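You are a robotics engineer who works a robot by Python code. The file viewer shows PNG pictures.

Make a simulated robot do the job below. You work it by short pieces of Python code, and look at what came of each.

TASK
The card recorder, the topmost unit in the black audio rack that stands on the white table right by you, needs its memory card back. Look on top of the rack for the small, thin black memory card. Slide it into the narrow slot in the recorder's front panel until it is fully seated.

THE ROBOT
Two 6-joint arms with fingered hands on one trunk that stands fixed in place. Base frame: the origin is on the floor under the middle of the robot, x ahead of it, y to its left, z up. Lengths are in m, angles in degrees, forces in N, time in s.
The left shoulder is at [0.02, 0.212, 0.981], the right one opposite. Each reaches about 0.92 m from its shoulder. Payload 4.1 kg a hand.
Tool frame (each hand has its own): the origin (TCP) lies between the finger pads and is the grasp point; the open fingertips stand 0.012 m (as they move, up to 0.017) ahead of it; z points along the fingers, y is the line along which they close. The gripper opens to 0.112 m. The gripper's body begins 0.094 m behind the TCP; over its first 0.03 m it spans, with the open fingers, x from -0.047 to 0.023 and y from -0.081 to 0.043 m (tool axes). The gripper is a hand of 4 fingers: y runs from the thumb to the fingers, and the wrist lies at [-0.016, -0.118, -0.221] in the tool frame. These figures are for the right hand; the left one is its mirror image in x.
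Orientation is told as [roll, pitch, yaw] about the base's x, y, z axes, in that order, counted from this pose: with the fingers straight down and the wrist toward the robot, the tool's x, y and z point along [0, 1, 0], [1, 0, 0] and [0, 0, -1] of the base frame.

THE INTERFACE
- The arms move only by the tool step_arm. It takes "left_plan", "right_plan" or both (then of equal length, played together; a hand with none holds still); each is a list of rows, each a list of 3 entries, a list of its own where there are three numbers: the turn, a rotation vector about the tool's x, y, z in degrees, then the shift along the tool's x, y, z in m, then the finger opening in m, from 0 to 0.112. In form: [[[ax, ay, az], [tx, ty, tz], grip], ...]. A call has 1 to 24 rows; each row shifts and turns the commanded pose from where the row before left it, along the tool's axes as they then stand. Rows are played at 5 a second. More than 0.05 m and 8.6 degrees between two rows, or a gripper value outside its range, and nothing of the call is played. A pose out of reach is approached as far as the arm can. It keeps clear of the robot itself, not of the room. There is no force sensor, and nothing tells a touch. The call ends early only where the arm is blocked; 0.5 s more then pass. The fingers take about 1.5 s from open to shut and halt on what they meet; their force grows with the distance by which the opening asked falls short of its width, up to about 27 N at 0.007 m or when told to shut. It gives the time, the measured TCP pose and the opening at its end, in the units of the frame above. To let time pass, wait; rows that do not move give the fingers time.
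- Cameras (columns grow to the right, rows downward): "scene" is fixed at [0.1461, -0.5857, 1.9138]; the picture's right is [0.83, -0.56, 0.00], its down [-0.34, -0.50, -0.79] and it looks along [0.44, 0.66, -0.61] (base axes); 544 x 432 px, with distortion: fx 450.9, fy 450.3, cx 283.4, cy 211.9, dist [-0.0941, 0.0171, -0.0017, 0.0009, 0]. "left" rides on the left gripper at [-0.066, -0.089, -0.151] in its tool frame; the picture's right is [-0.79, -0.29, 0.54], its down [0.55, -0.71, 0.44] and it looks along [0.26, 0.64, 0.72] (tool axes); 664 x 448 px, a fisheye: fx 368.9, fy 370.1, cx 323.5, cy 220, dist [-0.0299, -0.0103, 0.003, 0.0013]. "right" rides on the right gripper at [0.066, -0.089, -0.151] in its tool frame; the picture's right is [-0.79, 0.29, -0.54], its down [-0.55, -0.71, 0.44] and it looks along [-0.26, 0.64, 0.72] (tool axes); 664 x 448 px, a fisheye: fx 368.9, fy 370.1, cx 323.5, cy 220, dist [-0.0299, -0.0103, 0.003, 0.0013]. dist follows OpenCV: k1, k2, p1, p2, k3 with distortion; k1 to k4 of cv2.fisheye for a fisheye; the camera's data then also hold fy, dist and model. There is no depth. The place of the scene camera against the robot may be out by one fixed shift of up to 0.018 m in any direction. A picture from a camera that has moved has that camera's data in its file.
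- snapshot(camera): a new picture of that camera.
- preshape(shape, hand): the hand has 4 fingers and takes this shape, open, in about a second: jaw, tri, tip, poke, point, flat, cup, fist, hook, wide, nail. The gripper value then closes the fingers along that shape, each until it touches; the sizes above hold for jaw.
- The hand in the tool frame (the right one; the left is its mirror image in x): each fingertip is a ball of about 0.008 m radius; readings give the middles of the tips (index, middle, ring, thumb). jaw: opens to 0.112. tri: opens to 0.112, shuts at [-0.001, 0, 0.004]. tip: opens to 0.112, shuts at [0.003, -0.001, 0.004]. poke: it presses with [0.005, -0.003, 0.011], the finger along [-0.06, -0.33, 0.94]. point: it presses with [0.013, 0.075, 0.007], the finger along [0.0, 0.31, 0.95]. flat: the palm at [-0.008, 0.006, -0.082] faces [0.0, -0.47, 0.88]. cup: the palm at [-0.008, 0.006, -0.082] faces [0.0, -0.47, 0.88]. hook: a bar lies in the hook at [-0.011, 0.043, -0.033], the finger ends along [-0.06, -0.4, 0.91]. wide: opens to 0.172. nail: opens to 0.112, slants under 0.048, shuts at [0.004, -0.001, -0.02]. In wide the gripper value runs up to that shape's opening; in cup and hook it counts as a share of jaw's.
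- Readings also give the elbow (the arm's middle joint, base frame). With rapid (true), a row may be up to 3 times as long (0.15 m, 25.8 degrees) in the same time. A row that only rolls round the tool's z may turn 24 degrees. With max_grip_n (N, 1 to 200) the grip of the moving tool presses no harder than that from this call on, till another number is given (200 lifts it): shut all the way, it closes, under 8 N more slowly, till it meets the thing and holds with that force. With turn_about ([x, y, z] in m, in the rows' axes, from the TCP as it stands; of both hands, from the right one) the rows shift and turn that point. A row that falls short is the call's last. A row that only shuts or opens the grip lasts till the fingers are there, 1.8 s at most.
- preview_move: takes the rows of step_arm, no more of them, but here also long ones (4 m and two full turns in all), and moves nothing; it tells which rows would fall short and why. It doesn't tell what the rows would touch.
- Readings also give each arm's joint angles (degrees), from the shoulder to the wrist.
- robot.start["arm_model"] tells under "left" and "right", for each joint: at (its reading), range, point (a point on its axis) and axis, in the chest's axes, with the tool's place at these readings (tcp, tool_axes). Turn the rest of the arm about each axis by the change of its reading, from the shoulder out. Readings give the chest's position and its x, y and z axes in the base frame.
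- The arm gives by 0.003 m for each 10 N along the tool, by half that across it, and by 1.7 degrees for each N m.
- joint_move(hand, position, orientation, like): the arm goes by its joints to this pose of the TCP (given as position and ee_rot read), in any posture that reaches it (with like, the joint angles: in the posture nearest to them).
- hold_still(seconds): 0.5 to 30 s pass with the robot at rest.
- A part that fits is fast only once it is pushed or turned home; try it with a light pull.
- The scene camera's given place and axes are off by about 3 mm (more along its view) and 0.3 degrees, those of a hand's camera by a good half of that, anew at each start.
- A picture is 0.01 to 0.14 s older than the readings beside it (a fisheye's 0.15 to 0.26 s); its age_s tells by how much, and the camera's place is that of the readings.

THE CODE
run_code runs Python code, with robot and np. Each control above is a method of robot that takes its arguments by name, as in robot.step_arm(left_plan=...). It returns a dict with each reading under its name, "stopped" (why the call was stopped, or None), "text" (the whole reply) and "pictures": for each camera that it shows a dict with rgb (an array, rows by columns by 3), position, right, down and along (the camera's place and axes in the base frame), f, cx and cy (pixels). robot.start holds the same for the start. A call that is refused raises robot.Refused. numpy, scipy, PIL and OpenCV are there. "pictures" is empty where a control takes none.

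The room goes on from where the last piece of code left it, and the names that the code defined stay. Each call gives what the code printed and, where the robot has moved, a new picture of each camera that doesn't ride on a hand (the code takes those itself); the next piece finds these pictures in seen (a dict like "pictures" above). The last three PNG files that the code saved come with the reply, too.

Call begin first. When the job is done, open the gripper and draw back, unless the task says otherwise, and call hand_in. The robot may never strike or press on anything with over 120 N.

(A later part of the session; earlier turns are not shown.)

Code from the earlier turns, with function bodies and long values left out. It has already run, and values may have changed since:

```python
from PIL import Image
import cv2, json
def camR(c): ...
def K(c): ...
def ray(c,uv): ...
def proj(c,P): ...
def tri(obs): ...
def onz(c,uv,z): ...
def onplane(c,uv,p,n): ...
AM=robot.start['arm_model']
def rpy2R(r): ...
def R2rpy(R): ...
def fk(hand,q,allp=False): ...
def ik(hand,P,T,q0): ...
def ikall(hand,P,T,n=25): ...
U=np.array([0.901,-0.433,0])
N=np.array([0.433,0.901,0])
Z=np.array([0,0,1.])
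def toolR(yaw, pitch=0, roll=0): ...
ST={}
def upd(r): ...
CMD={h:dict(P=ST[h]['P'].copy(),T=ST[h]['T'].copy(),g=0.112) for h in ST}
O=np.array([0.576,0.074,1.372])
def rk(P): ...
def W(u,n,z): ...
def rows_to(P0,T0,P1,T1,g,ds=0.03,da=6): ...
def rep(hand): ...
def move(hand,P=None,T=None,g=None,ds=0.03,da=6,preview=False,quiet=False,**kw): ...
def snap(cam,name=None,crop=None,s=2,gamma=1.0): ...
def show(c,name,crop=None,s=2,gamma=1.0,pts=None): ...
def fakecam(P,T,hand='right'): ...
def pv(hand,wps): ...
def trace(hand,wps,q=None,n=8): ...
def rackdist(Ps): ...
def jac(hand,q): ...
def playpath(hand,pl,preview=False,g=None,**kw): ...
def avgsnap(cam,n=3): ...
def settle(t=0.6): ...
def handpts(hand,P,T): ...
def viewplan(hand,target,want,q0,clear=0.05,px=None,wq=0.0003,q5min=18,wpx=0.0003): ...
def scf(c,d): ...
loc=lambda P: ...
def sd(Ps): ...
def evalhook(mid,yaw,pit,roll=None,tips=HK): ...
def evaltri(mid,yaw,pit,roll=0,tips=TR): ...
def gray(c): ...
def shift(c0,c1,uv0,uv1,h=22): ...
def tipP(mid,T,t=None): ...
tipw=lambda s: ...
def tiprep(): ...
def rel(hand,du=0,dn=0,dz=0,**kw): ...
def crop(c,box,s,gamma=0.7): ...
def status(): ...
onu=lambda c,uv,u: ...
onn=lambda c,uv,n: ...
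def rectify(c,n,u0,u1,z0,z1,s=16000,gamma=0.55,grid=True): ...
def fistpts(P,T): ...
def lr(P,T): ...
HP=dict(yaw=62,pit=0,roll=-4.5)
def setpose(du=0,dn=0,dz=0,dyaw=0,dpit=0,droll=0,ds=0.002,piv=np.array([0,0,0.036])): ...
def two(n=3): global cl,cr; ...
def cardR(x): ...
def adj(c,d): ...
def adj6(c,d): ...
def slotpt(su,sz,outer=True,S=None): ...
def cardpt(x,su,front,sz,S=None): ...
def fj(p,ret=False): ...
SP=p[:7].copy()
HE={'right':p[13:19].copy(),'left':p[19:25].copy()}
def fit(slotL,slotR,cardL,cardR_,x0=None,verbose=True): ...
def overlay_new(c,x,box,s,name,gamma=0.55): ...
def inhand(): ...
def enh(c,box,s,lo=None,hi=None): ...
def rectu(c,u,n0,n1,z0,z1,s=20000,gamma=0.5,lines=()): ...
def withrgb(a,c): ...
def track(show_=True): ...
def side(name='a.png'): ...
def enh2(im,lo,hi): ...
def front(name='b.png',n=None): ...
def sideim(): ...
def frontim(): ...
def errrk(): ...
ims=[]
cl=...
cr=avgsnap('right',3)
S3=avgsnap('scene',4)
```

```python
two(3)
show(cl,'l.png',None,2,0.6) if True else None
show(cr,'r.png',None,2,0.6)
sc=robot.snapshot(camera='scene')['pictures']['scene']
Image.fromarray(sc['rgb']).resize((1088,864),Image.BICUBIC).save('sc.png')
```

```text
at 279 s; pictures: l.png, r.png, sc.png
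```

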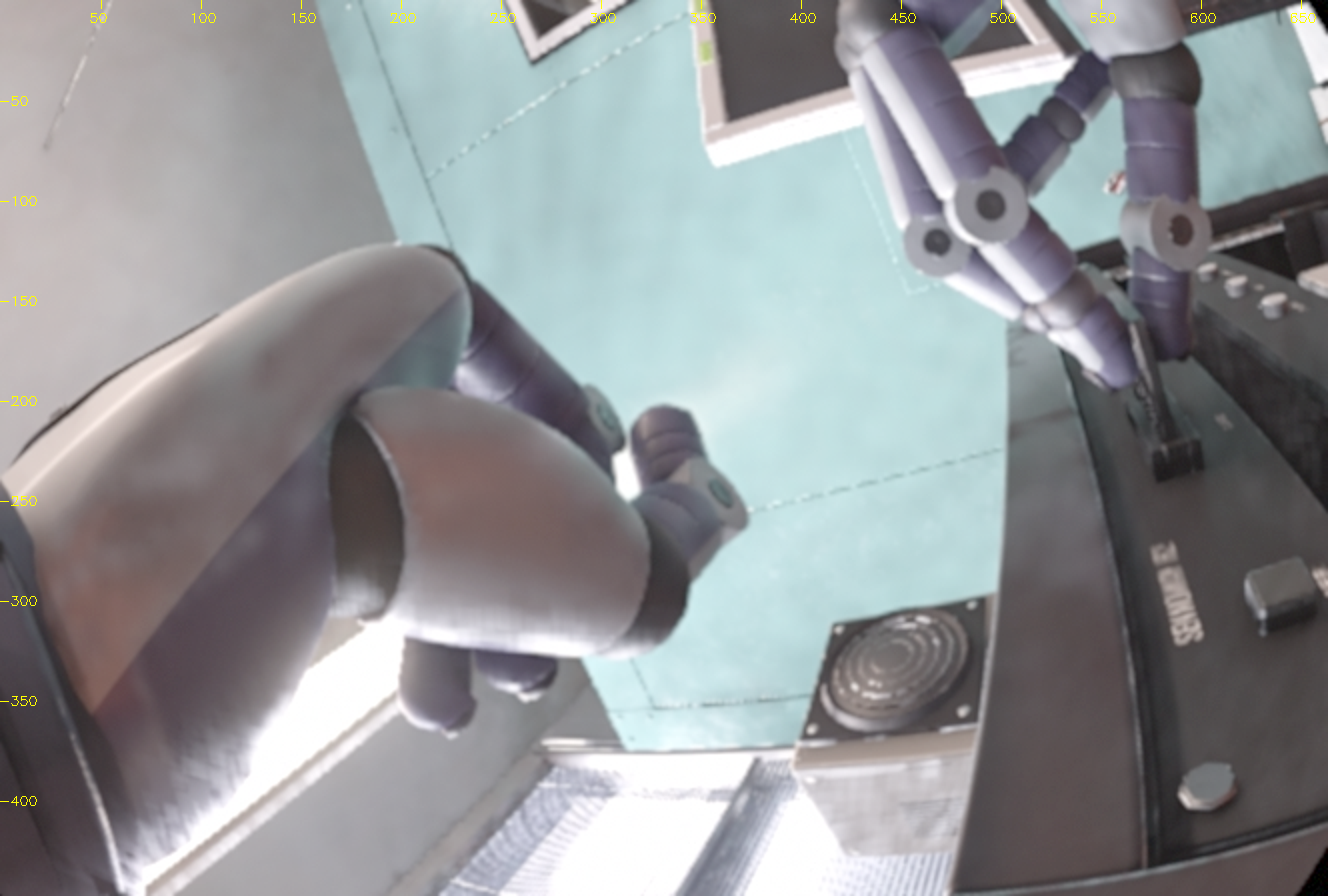

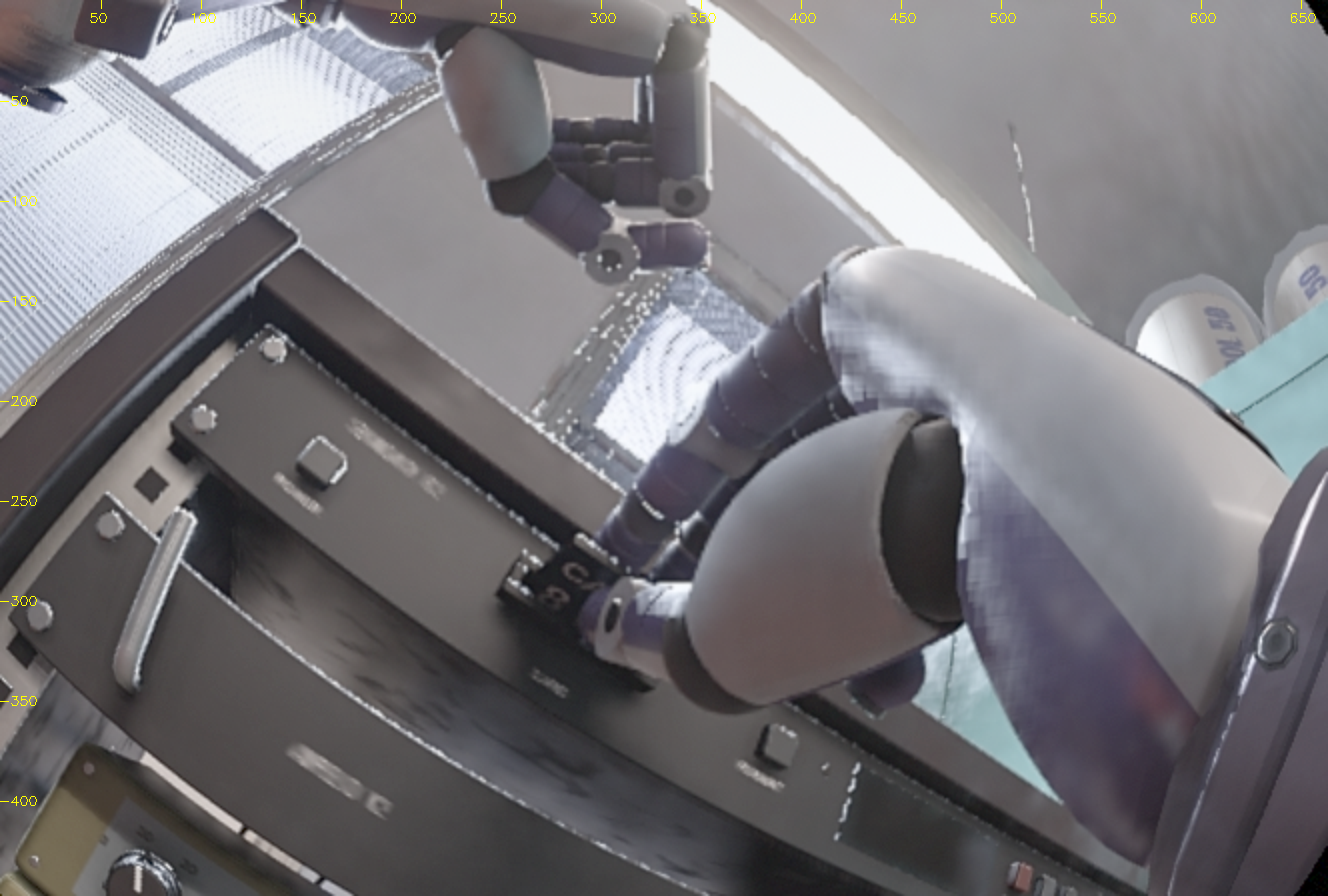

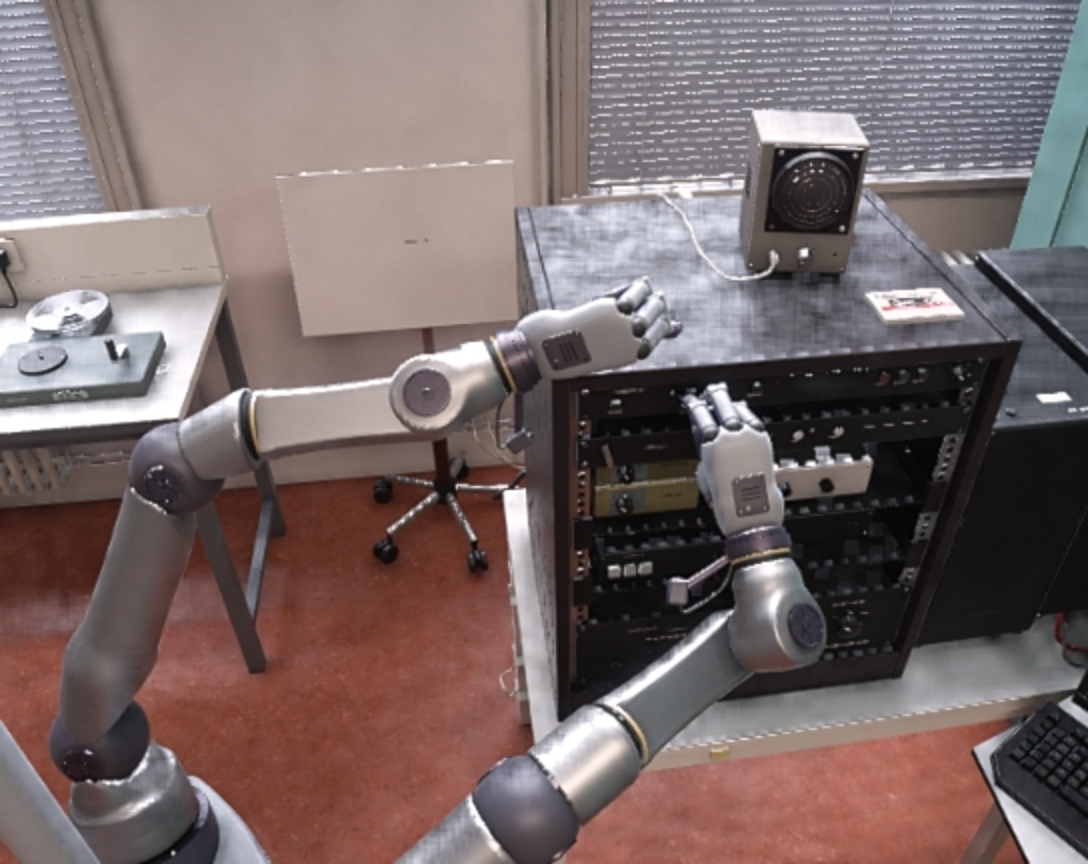

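```python
setpose(dz=-0.0012,dn=-0.0012)
print(errrk()); two(3); side('s1.png'); front('f1.png')
```

```text
right P [ 0.7053 -0.0169  1.3192] rk [ 0.1559 -0.0259 -0.0528] err mm [-1.4 -2.   1.2] rot err [ 0.37 -0.01  0.17] g 0.0 q [ -7.6  56.2   0.   44.4 -67.4 -70.5  58.3]
[-0.4 -2.4  1.2]
at 281 s; pictures: scene, s1.png, f1.png
```

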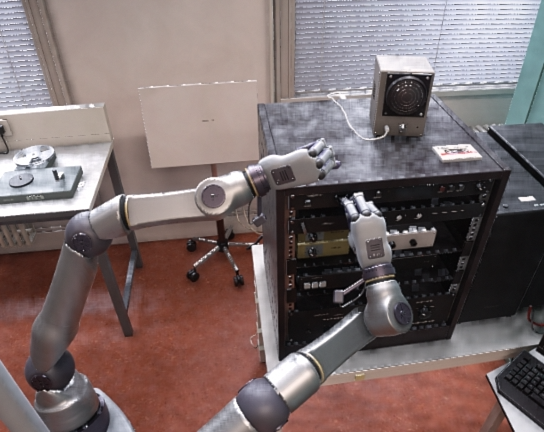

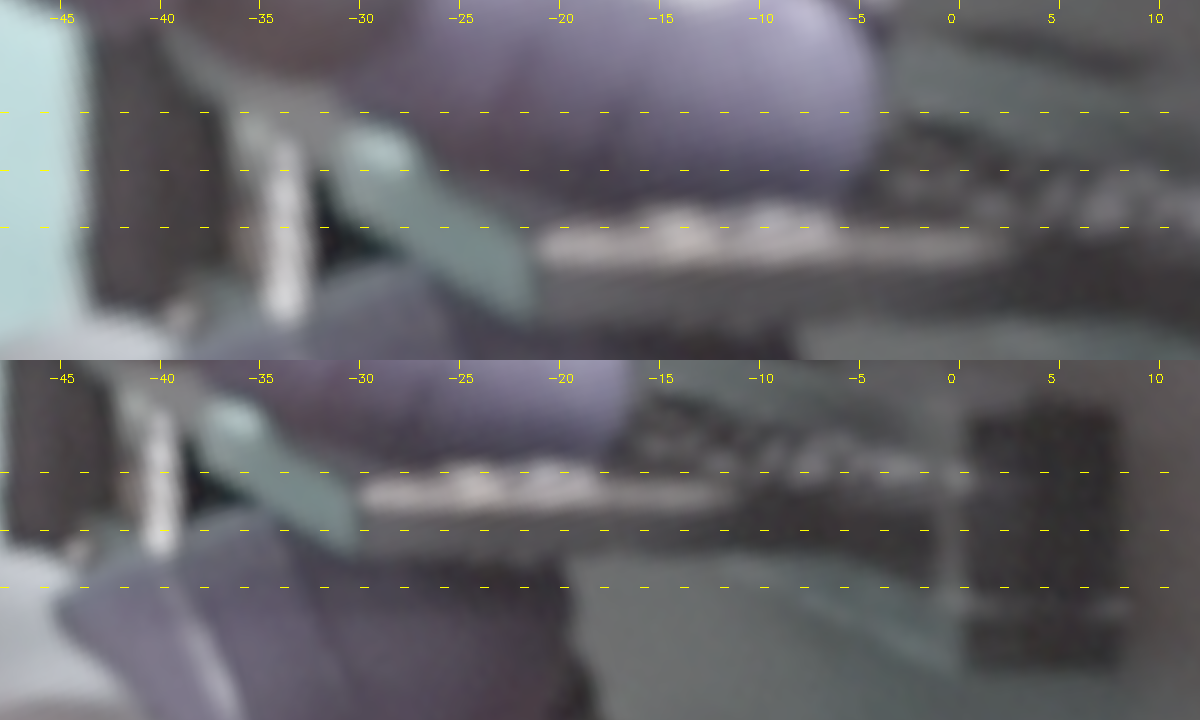

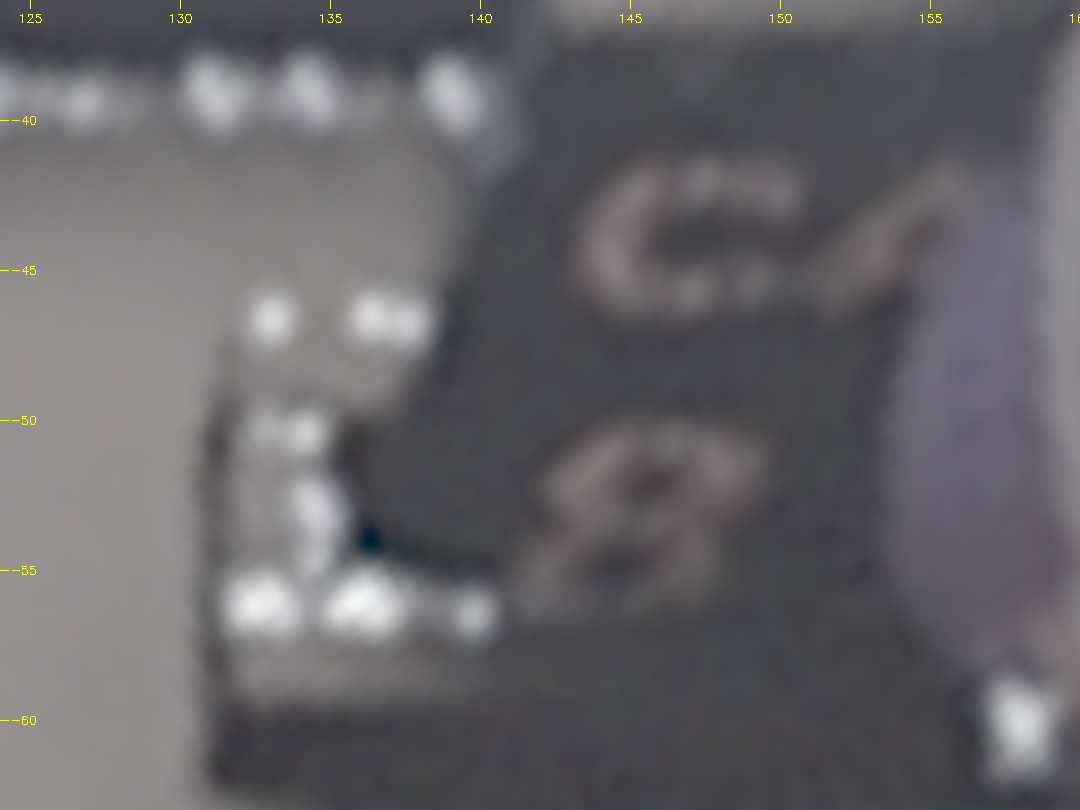

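```python
setpose(dz=0.0006,dn=-0.0012)
print(errrk())
move('right',g=0.010); settle(0.8); rep('right'); print(errrk())
two(3); side('s1.png'); show(cl,'l.png',(480,110,640,270),6,0.6)
```

```text
right P [ 0.7052 -0.017   1.319 ] rk [ 0.1558 -0.026  -0.053 ] err mm [-1.  -1.   0.4] rot err [0.3  0.03 0.16] g 0.0 q [ -7.6  56.    0.   44.7 -67.4 -70.5  58.2]
[-0.5 -1.4  0.4]
right P [ 0.7053 -0.013   1.3176] rk [ 0.1542 -0.0224 -0.0544] err mm [-0.9  3.  -1. ] rot err [0.15 0.13 0.26] g 0.0082 q [ -7.8  56.4   0.   44.2 -67.6 -70.2  58.4]
right P [ 0.7053 -0.013   1.3177] rk [ 0.1542 -0.0224 -0.0543] err mm [-0.9  3.  -0.9] rot err [0.16 0.12 0.16] g 0.0082 q [ -7.8  56.4   0.   44.2 -67.6 -70.2  58.4]
[-2.1  2.3 -0.9]
at 284 s; pictures: scene, s1.png, l.png
```

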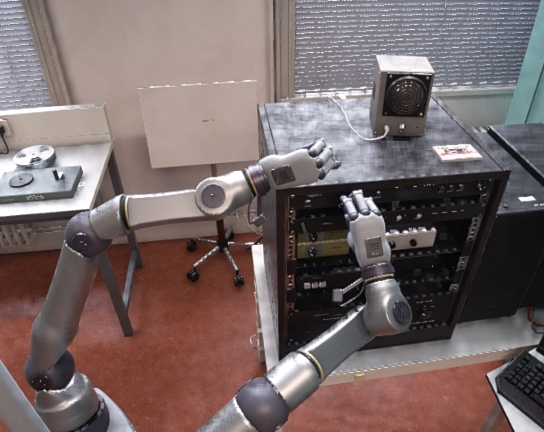

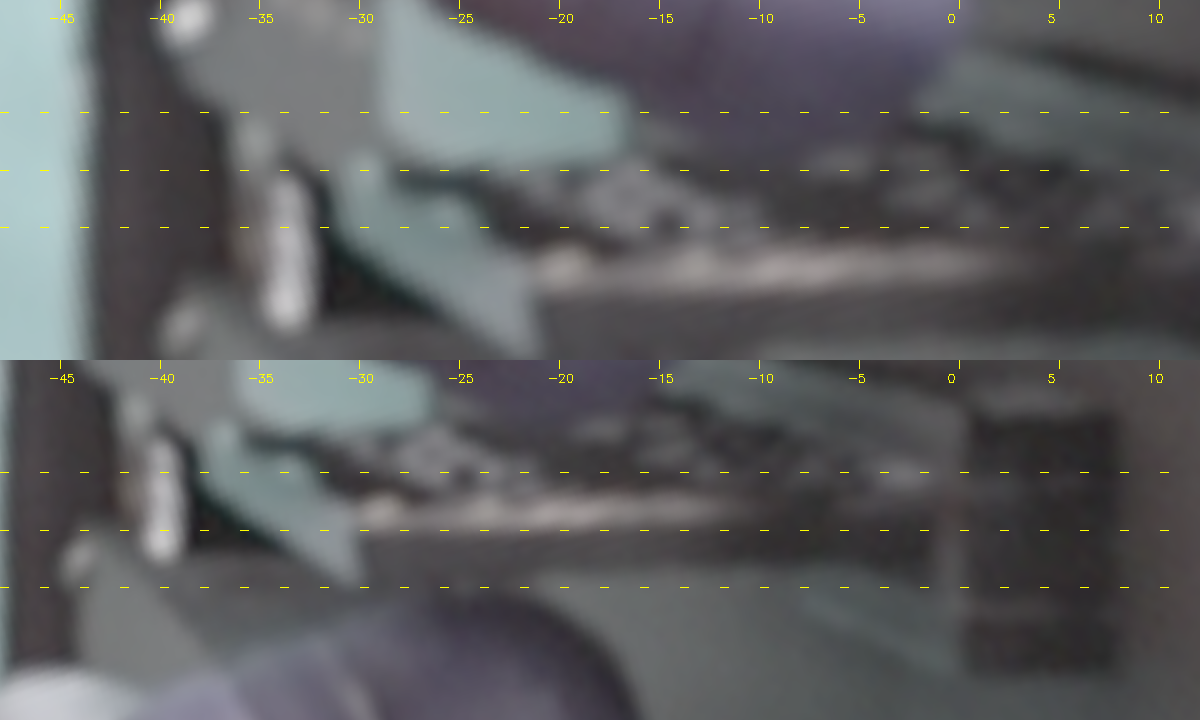

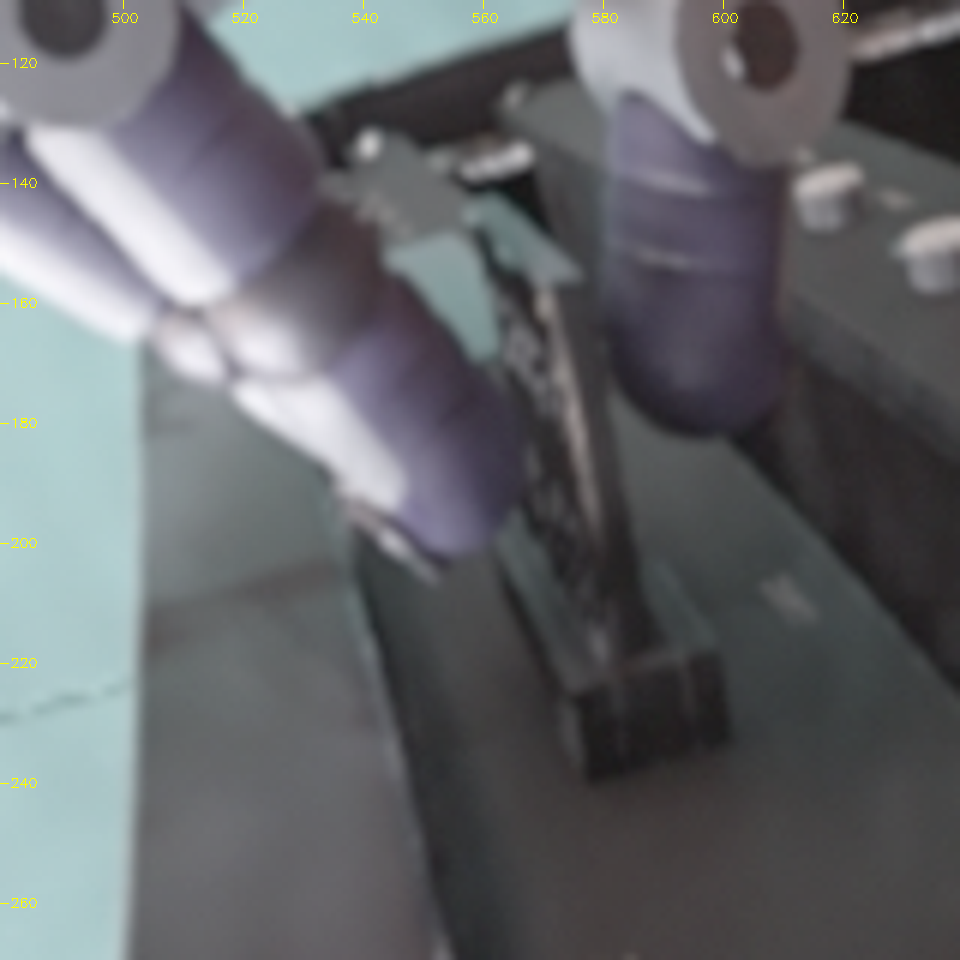

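```python
move('right',g=0.018); settle(0.8); rep('right'); print(errrk())
two(3); side('s1.png'); show(cl,'l.png',(480,110,640,270),6,0.6)
```

```text
right P [ 0.7053 -0.013   1.3177] rk [ 0.1542 -0.0224 -0.0543] err mm [-0.9  3.  -0.9] rot err [0.16 0.12 0.16] g 0.0149 q [ -7.8  56.4   0.   44.2 -67.6 -70.2  58.4]
right P [ 0.7053 -0.013   1.3177] rk [ 0.1542 -0.0224 -0.0543] err mm [-0.9  3.  -0.9] rot err [0.16 0.12 0.16] g 0.0149 q [ -7.8  56.4   0.   44.2 -67.6 -70.2  58.4]
[-2.1  2.3 -0.9]
at 286 s; pictures: scene, s1.png, l.png
```

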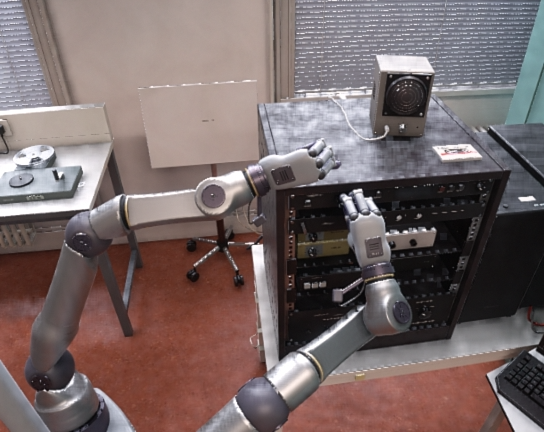

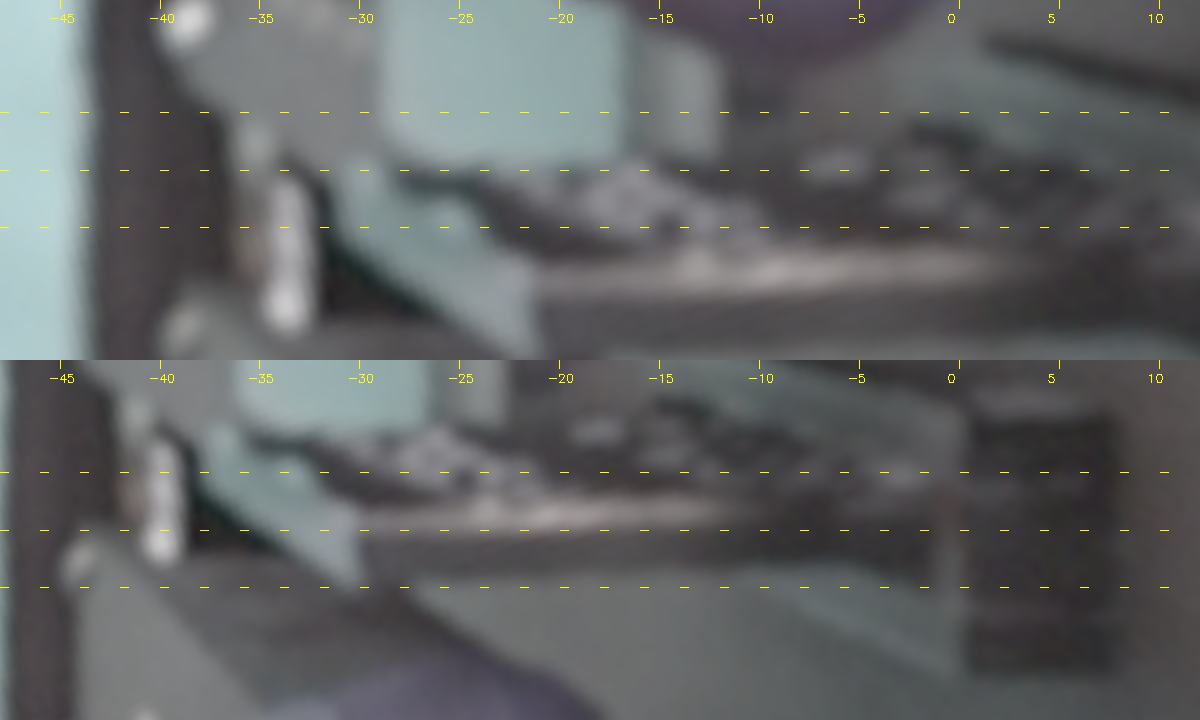

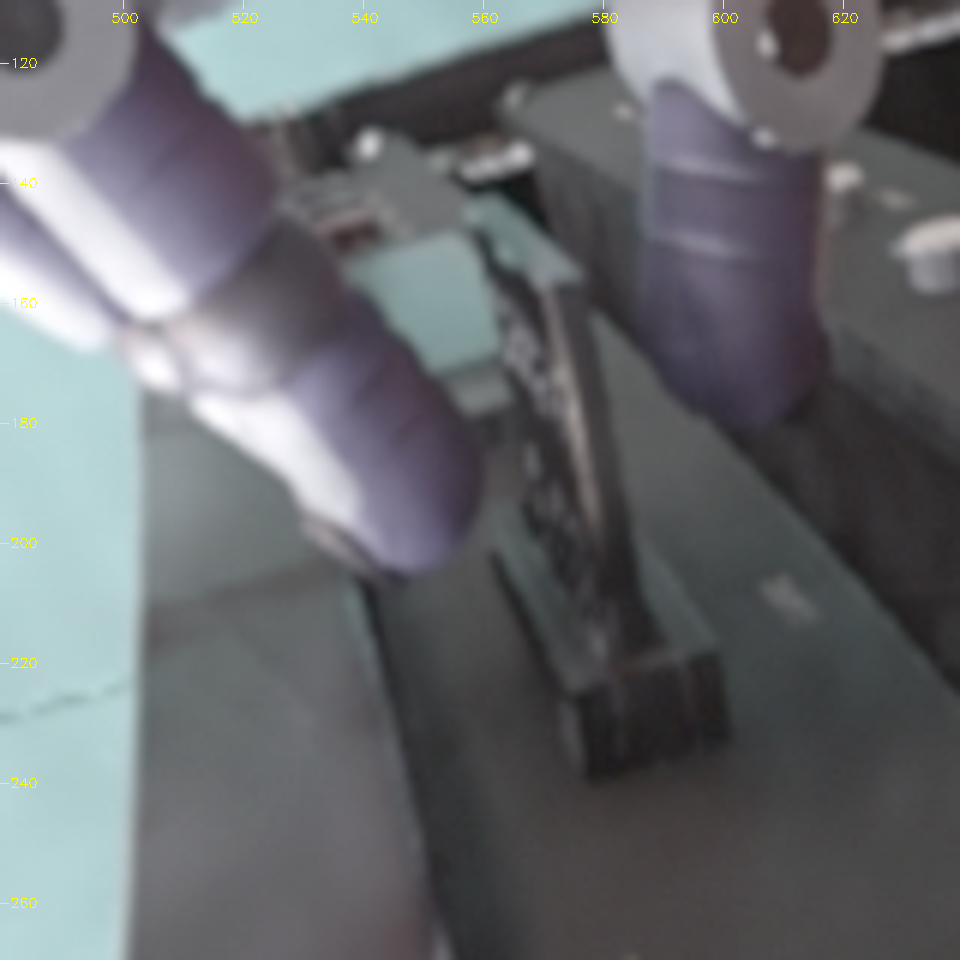

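```python
rel('right',dn=-0.02,ds=0.005); rel('right',dn=-0.03,ds=0.01); settle(0.8); rep('right'); print(errrk())
two(4); side('s1.png'); show(cl,'l.png',(480,110,640,270),6,0.6); 
p=proj(cr,W(0.1557,-0.01,-0.0525)); print(p)
show(cr,'r.png',(p[0]-80,p[1]-70,p[0]+80,p[1]+70),6,0.5)
```

```text
right P [ 0.6827 -0.0574  1.3164] rk [ 0.153  -0.0722 -0.0556] err mm [-1.9  3.6 -2.2] rot err [ 0.17  0.12 -0.04] g 0.0149 q [ -4.1  48.1   0.   58.4 -67.2 -75.8  54.1]
[-3.3  2.5 -2.2]
[271.1606 322.549 ]
at 289 s; pictures: scene, s1.png, l.png, r.png
```

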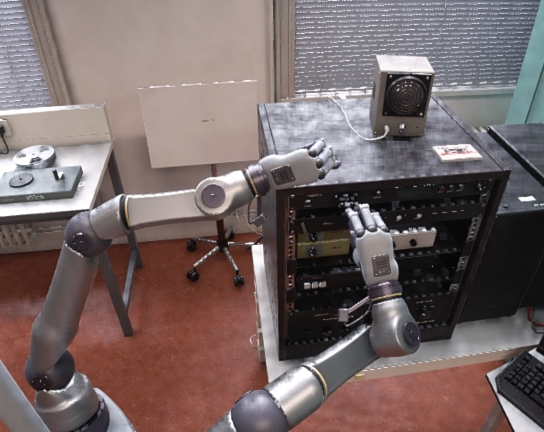

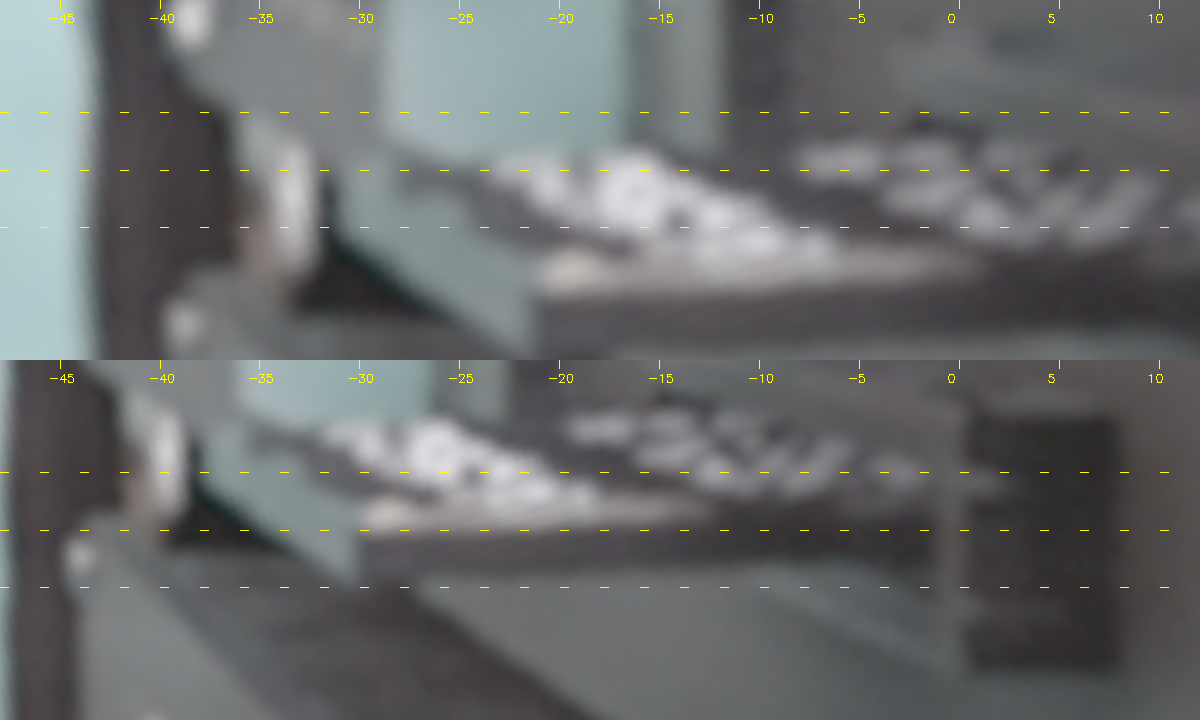

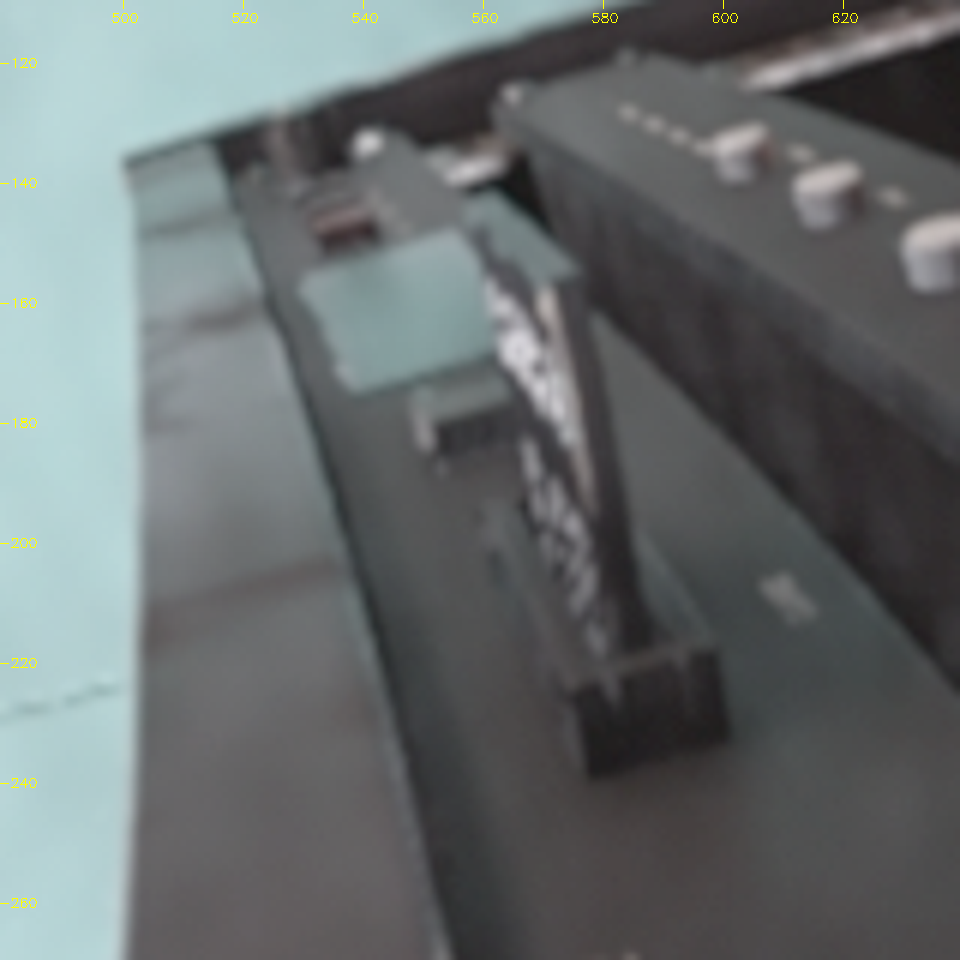

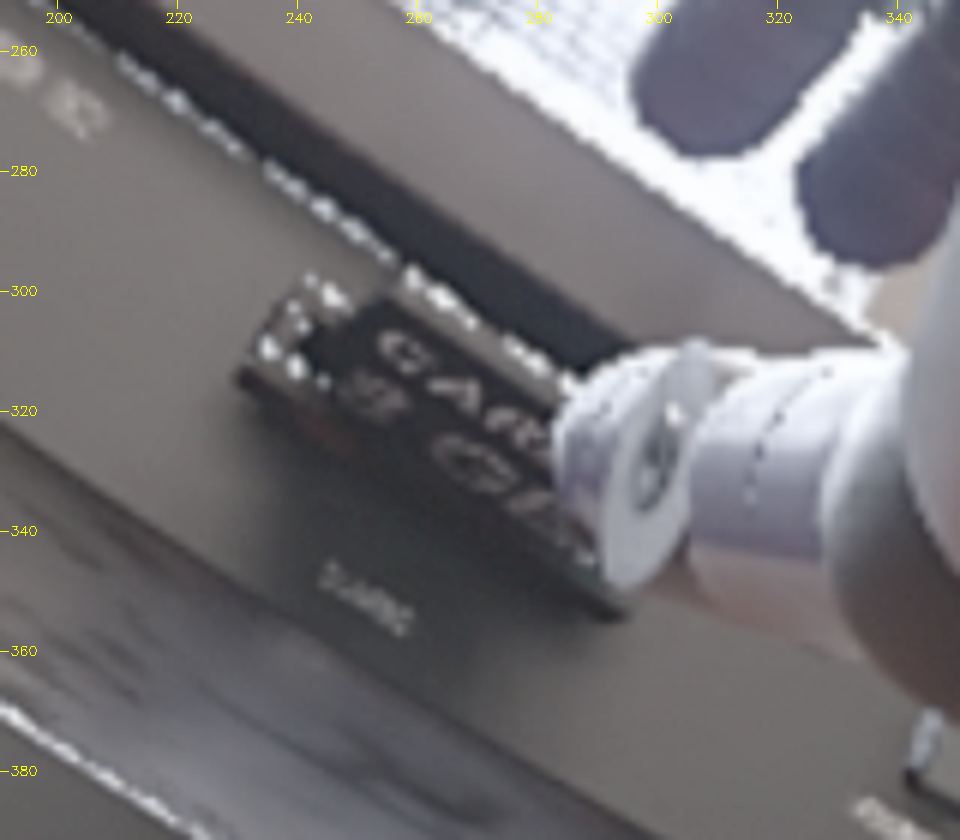

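```python
rel('right',dn=-0.035,ds=0.012); settle(0.5)
r=upd(robot.preshape(shape='poke',hand='right')); print(r['text'])
print(errrk())
```

```text
clock: 292.0
left_position: [0.6765, 0.0229, 1.4466]
left_ee_rot: [94.0, -23.5, -72.6]
left_opening: 0.0
left_shape: fist
left_fingertips: [[-0.0048, -0.021, -0.0474], [0.0109, -0.0246, -0.0502], [0.0269, -0.0272, -0.0578], [-0.0242, 0.0201, -0.0225]]
left_joint angles: [-28.3, 29.3, 0.0, 66.3, -154.9, 17.6, 62.0]
left_elbow: [0.2068, 0.2232, 1.3054]
right_position: [0.666, -0.0891, 1.3167]
right_ee_rot: [-80.2, -84.8, 146.2]
right_opening: 0.0
right_shape: poke
right_fingertips: [[0.0051, -0.0059, 0.0008], [-0.0108, -0.0141, -0.0311], [-0.0272, -0.0192, -0.04], [0.018, 0.0019, -0.0378]]
right_joint angles: [-1.4, 43.8, 0.0, 64.8, -67.8, -79.1, 53.1]
right_elbow: [0.3042, -0.2886, 1.215]
chest position: [0.0008, -0.0004, 0.9808]
chest axes: [[1.0, 0.0, 0.0], [0.0, 1.0, 0.0], [0.0, 0.0, 1.0]]
[-4.6  1.6 -1.9]
at 292 s; pictures: scene
```

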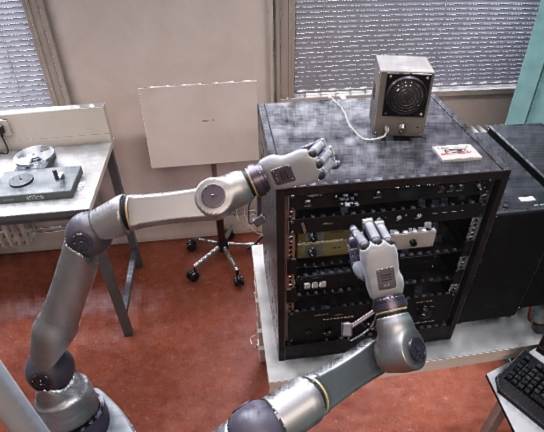

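```python
print(HE, SP)
two(6)
p=proj(cr,W(0.1557,-0.01,-0.0525)); print(p, rk(cr['position']))
show(cr,'r.png',(p[0]-70,p[1]-60,p[0]+70,p[1]+60),7,0.5)
show(cr,'r2.png',None,2,0.6)
for yaw in (50,56,60,64.3):
  for pit in (0,-10,-19):
    for roll in (-5,):
      T=toolR(yaw,pit,roll); P=W(0.1557,-0.036,-0.0535)-T@np.array([0.005,-0.006,0.001])
      q,e=ik('right',P,T,ST['right']['q']); q2,e2=ik('right',P+0.03*N,T,q); print(yaw,pit,roll,np.round(q),round(e,4),np.round(q2),round(e2,4))
print(AM['right']['range'])
```

```text
{'right': array([-0.0004, -0.0003, -0.0002, -0.0029,  0.0003,  0.0055]), 'left': array([-0.0002,  0.0008, -0.001 , -0.0026, -0.002 ,  0.0005])} [ 0.1557 -0.0019 -0.0525  0.0258  0.0064  0.0225  0.0029]
[254.8433 335.452 ] [ 0.0992 -0.2613 -0.1454]
50 0 -5 [-11.  42.   0.  73. -51. -65.  30.] 0.0 [-14.  45.   0.  67. -50. -62.  30.] 0.0
50 -10 -5 [-12.  46.   0.  71. -44. -75.  25.] 0.0 [-14.  50.   0.  65. -43. -72.  25.] 0.0
50 -19 -5 [-13.  51.   0.  67. -39. -83.  23.] 0.0 [-15.  55.   0.  59. -38. -79.  23.] 0.0
56 0 -5 [ -9.  45.   0.  65. -57. -67.  40.] 0.0 [-12.  49.   0.  59. -57. -64.  41.] 0.0
56 -10 -5 [-10.  49.   0.  64. -49. -76.  34.] 0.0 [-13.  54.   0.  57. -49. -72.  35.] 0.0
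56 -19 -5 [-12.  54.   0.  60. -43. -83.  31.] 0.0 [-14.  59.   0.  51. -43. -79.  32.] 0.0
60 0 -5 [ -8.  49.   0.  59. -61. -69.  47.] 0.0 [-10.  53.   0.  51. -62. -66.  48.] 0.0
60 -10 -5 [ -9.  52.   0.  58. -52. -76.  40.] 0.0 [-12.  57.   0.  50. -52. -73.  42.] 0.0
60 -19 -5 [-11.  57.   0.  54. -45. -83.  37.] 0.0 [-13.  63.   0.  44. -45. -78.  39.] 0.0
64.3 0 -5 [ -7.  53.   0.  50. -65. -71.  55.] 0.0 [ -9.  59.   0.  38. -67. -67.  59.] 0.0
64.3 -10 -5 [ -9.  56.   0.  50. -55. -77.  48.] 0.0 [-11.  63.   0.  38. -56. -72.  51.] 0.0
64.3 -19 -5 [-10.  61.   0.  46. -48. -82.  45.] 0.0 [-12.  70.   0.  28. -48. -75.  50.] 0.0
[[-129.0, 129.0], [-84.0, 118.0], [0.0, 0.0], [2.0, 147.0], [-164.0, 164.0], [-115.0, 115.0], [-172.0, 172.0]]
at 292 s; pictures: r.png, r2.png
```

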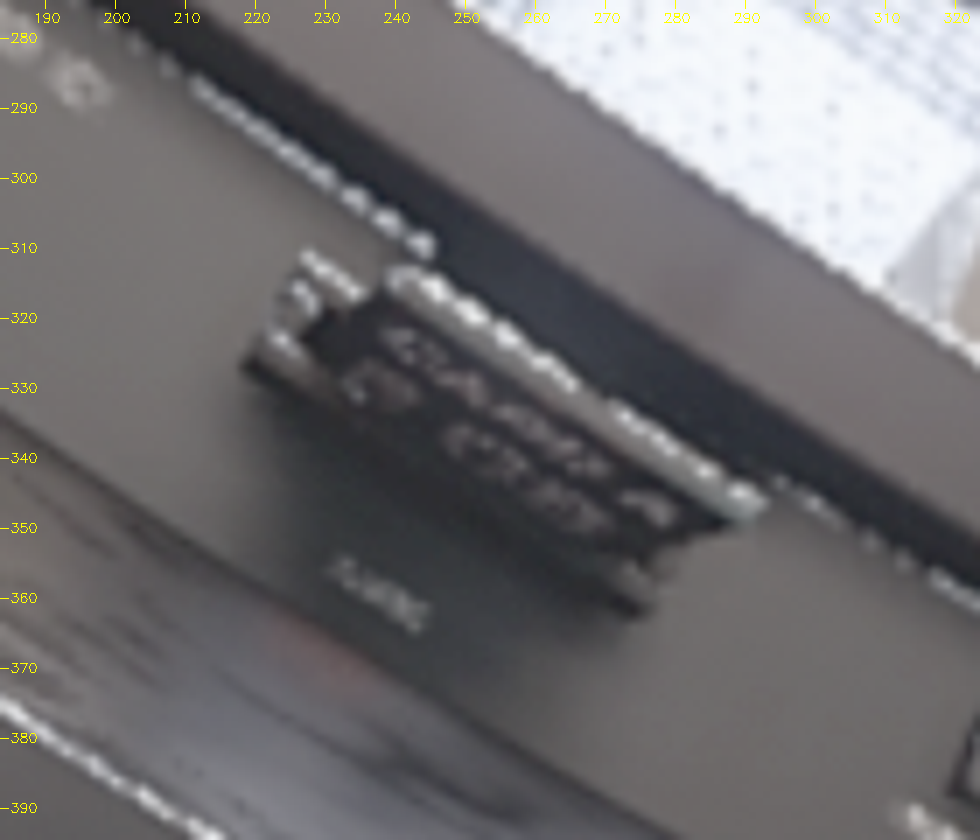

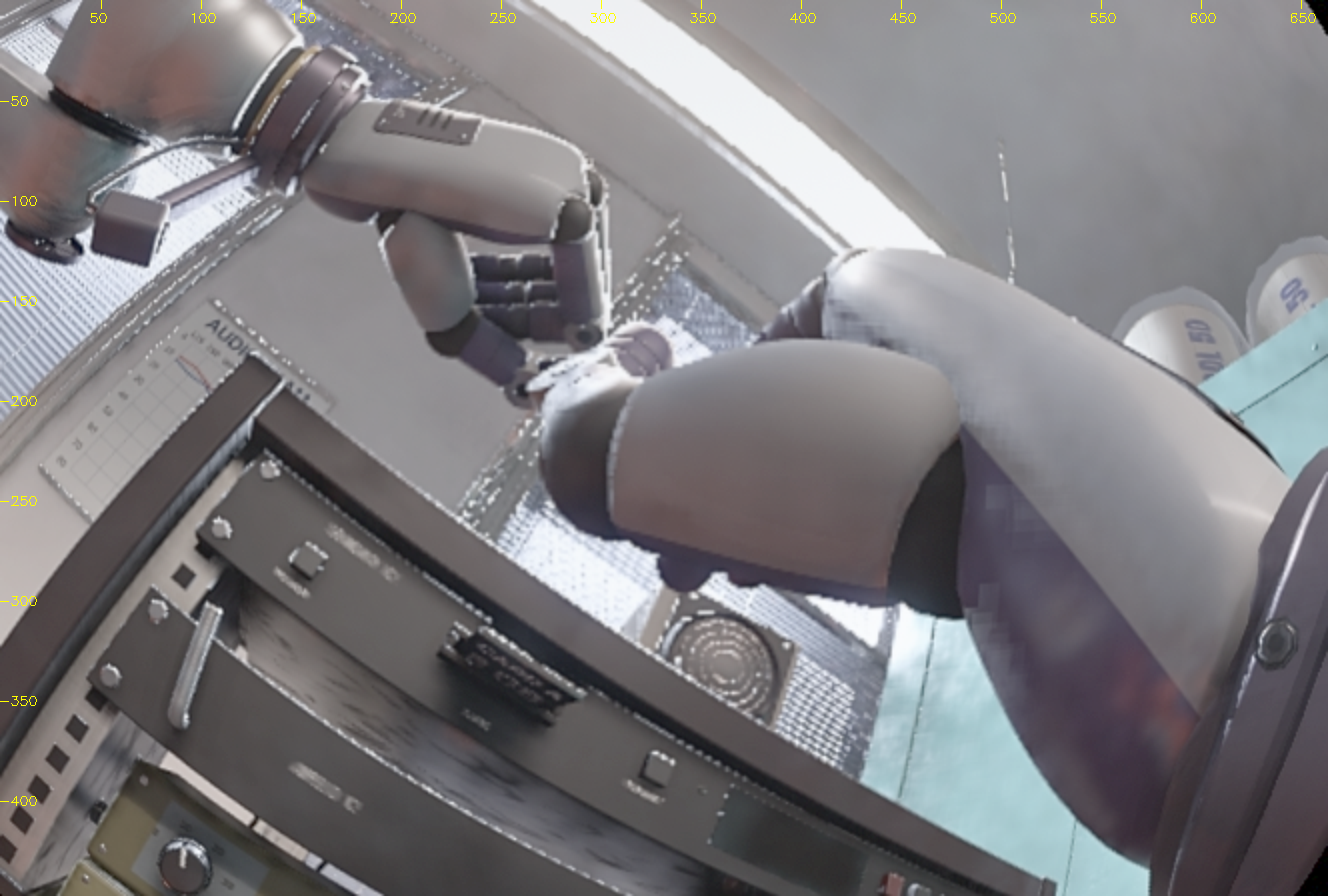

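```python
def rectz(c,z,u0,u1,n0,n1,s=12000,gamma=0.5):
    us=np.arange(u0,u1,1/s); ns=np.arange(n1,n0,-1/s); uu,nn=np.meshgrid(us,ns)
    P=O+uu[...,None]*U+nn[...,None]*N+z*Z
    m=proj(c,P.reshape(-1,3)).reshape(P.shape[0],P.shape[1],2).astype(np.float32)
    a=(255*(c['rgb']/255.)**gamma).astype(np.uint8)
    im=cv2.remap(a,m[...,0],m[...,1],cv2.INTER_CUBIC)
    for u in np.arange(np.ceil(u0*200)/200,u1,0.005):
        X=int((u-u0)*s); cv2.line(im,(X,0),(X,8),(255,255,0),1); cv2.putText(im,'%d'%round(u*1000),(X-12,22),0,0.4,(255,255,0),1)
    for n in np.arange(np.ceil(n0*200)/200,n1,0.005):
        Y=int((n1-n)*s); cv2.putText(im,'%d'%round(n*1000),(10,Y+4),0,0.4,(255,255,0),1)
        for x in range(0,im.shape[1],60): cv2.line(im,(x,Y),(x+4,Y),(255,255,0),1)
    return im
b=adj6(cr,HE['right'])
Image.fromarray(rectz(b,-0.055,0.11,0.20,-0.055,0.025)).save('a.png')
Image.fromarray(rectify(b,-0.002,0.11,0.21,-0.075,-0.025,s=12000)).save('b.png')
```

```text
at 292 s; pictures: a.png, b.png
```

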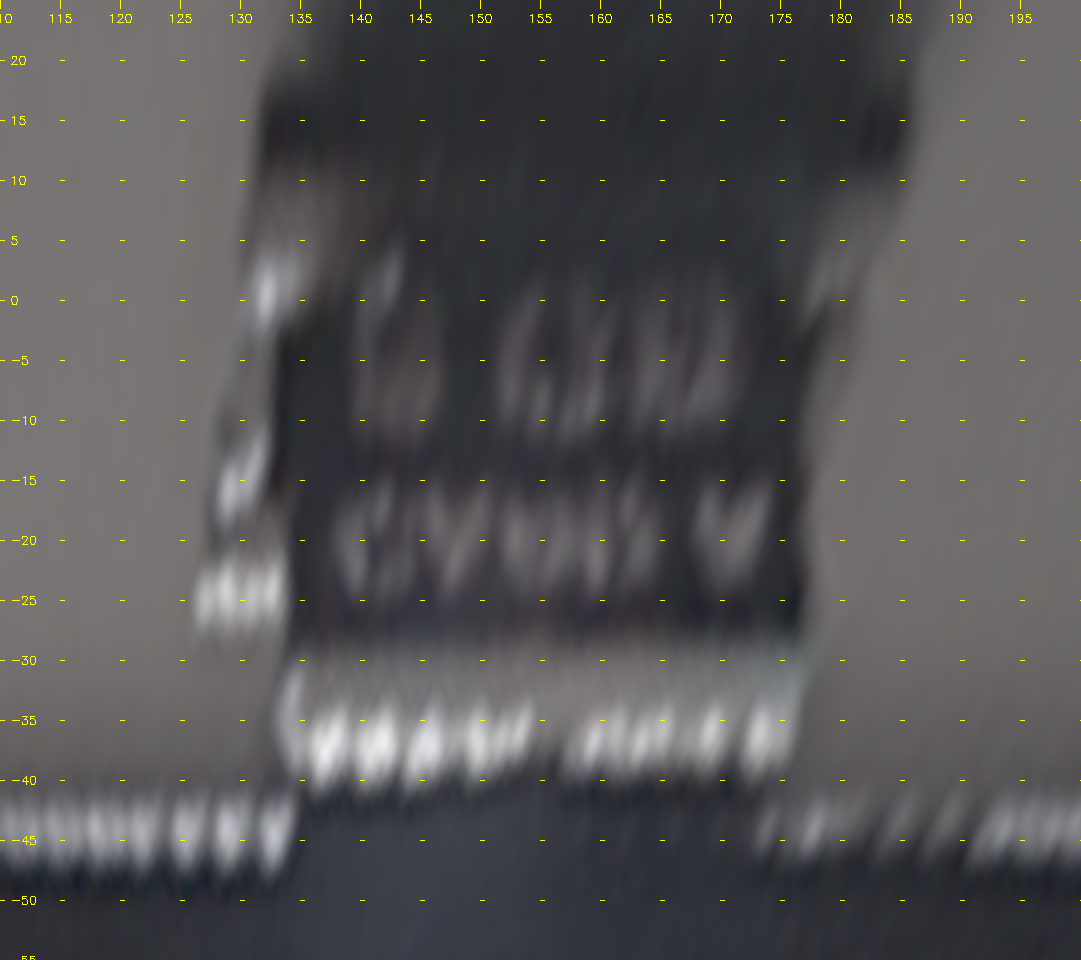

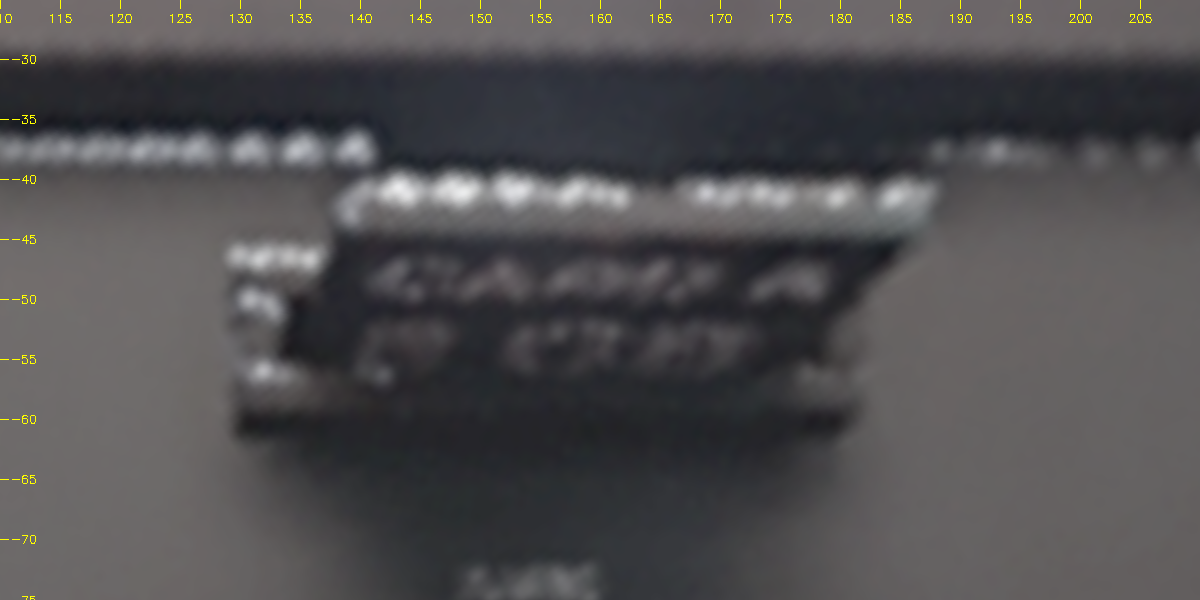

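```python
def sync(h):
    CMD[h]=dict(P=ST[h]['P'].copy(),T=ST[h]['T'].copy(),g=CMD[h]['g'])
settle(0.5); sync('right'); CMD['right']['g']=0.0
print(ST['right']['tips'])
TP=toolR(64.3,-10,-5)
tip=ST['right']['tips'][0]
move('right',W(0.1557,-0.085,-0.054)-TP@tip,TP,g=0.0,ds=0.01,da=3); settle(0.8); rep('right')
def tiprk(): 
    s=ST['right']; return np.round(rk(s['P']+s['T']@s['tips'][0])*1000,1)
print(ST['right']['tips'],tiprk())
two(3); show(cl,'l.png',(380,0,660,280),4,0.6)
```

```text
[[ 0.0064 -0.0001  0.0043]
 [-0.0108 -0.0154 -0.0355]
 [-0.0265 -0.0219 -0.0449]
 [ 0.0072 -0.0027 -0.045 ]]
right P [ 0.6831 -0.0763  1.3199] rk [ 0.1616 -0.089  -0.0521] err mm [-0.2  0.4  2. ] rot err [-0.36 -0.06  0.11] g 0.0 q [ -4.3  49.8   0.   61.4 -56.9 -82.9  46.2]
right P [ 0.6832 -0.0764  1.3196] rk [ 0.1617 -0.0891 -0.0524] err mm [-0.1  0.3  1.7] rot err [-0.41  0.03  0.11] g 0.0 q [ -4.3  49.7   0.   61.4 -56.9 -82.9  46.2]
[[ 0.0064 -0.0001  0.0043]
 [-0.0108 -0.0154 -0.0355]
 [-0.0267 -0.0208 -0.0451]
 [ 0.0072 -0.0027 -0.045 ]] [155.3 -84.8 -52.3]
at 294 s; pictures: scene, l.png
```

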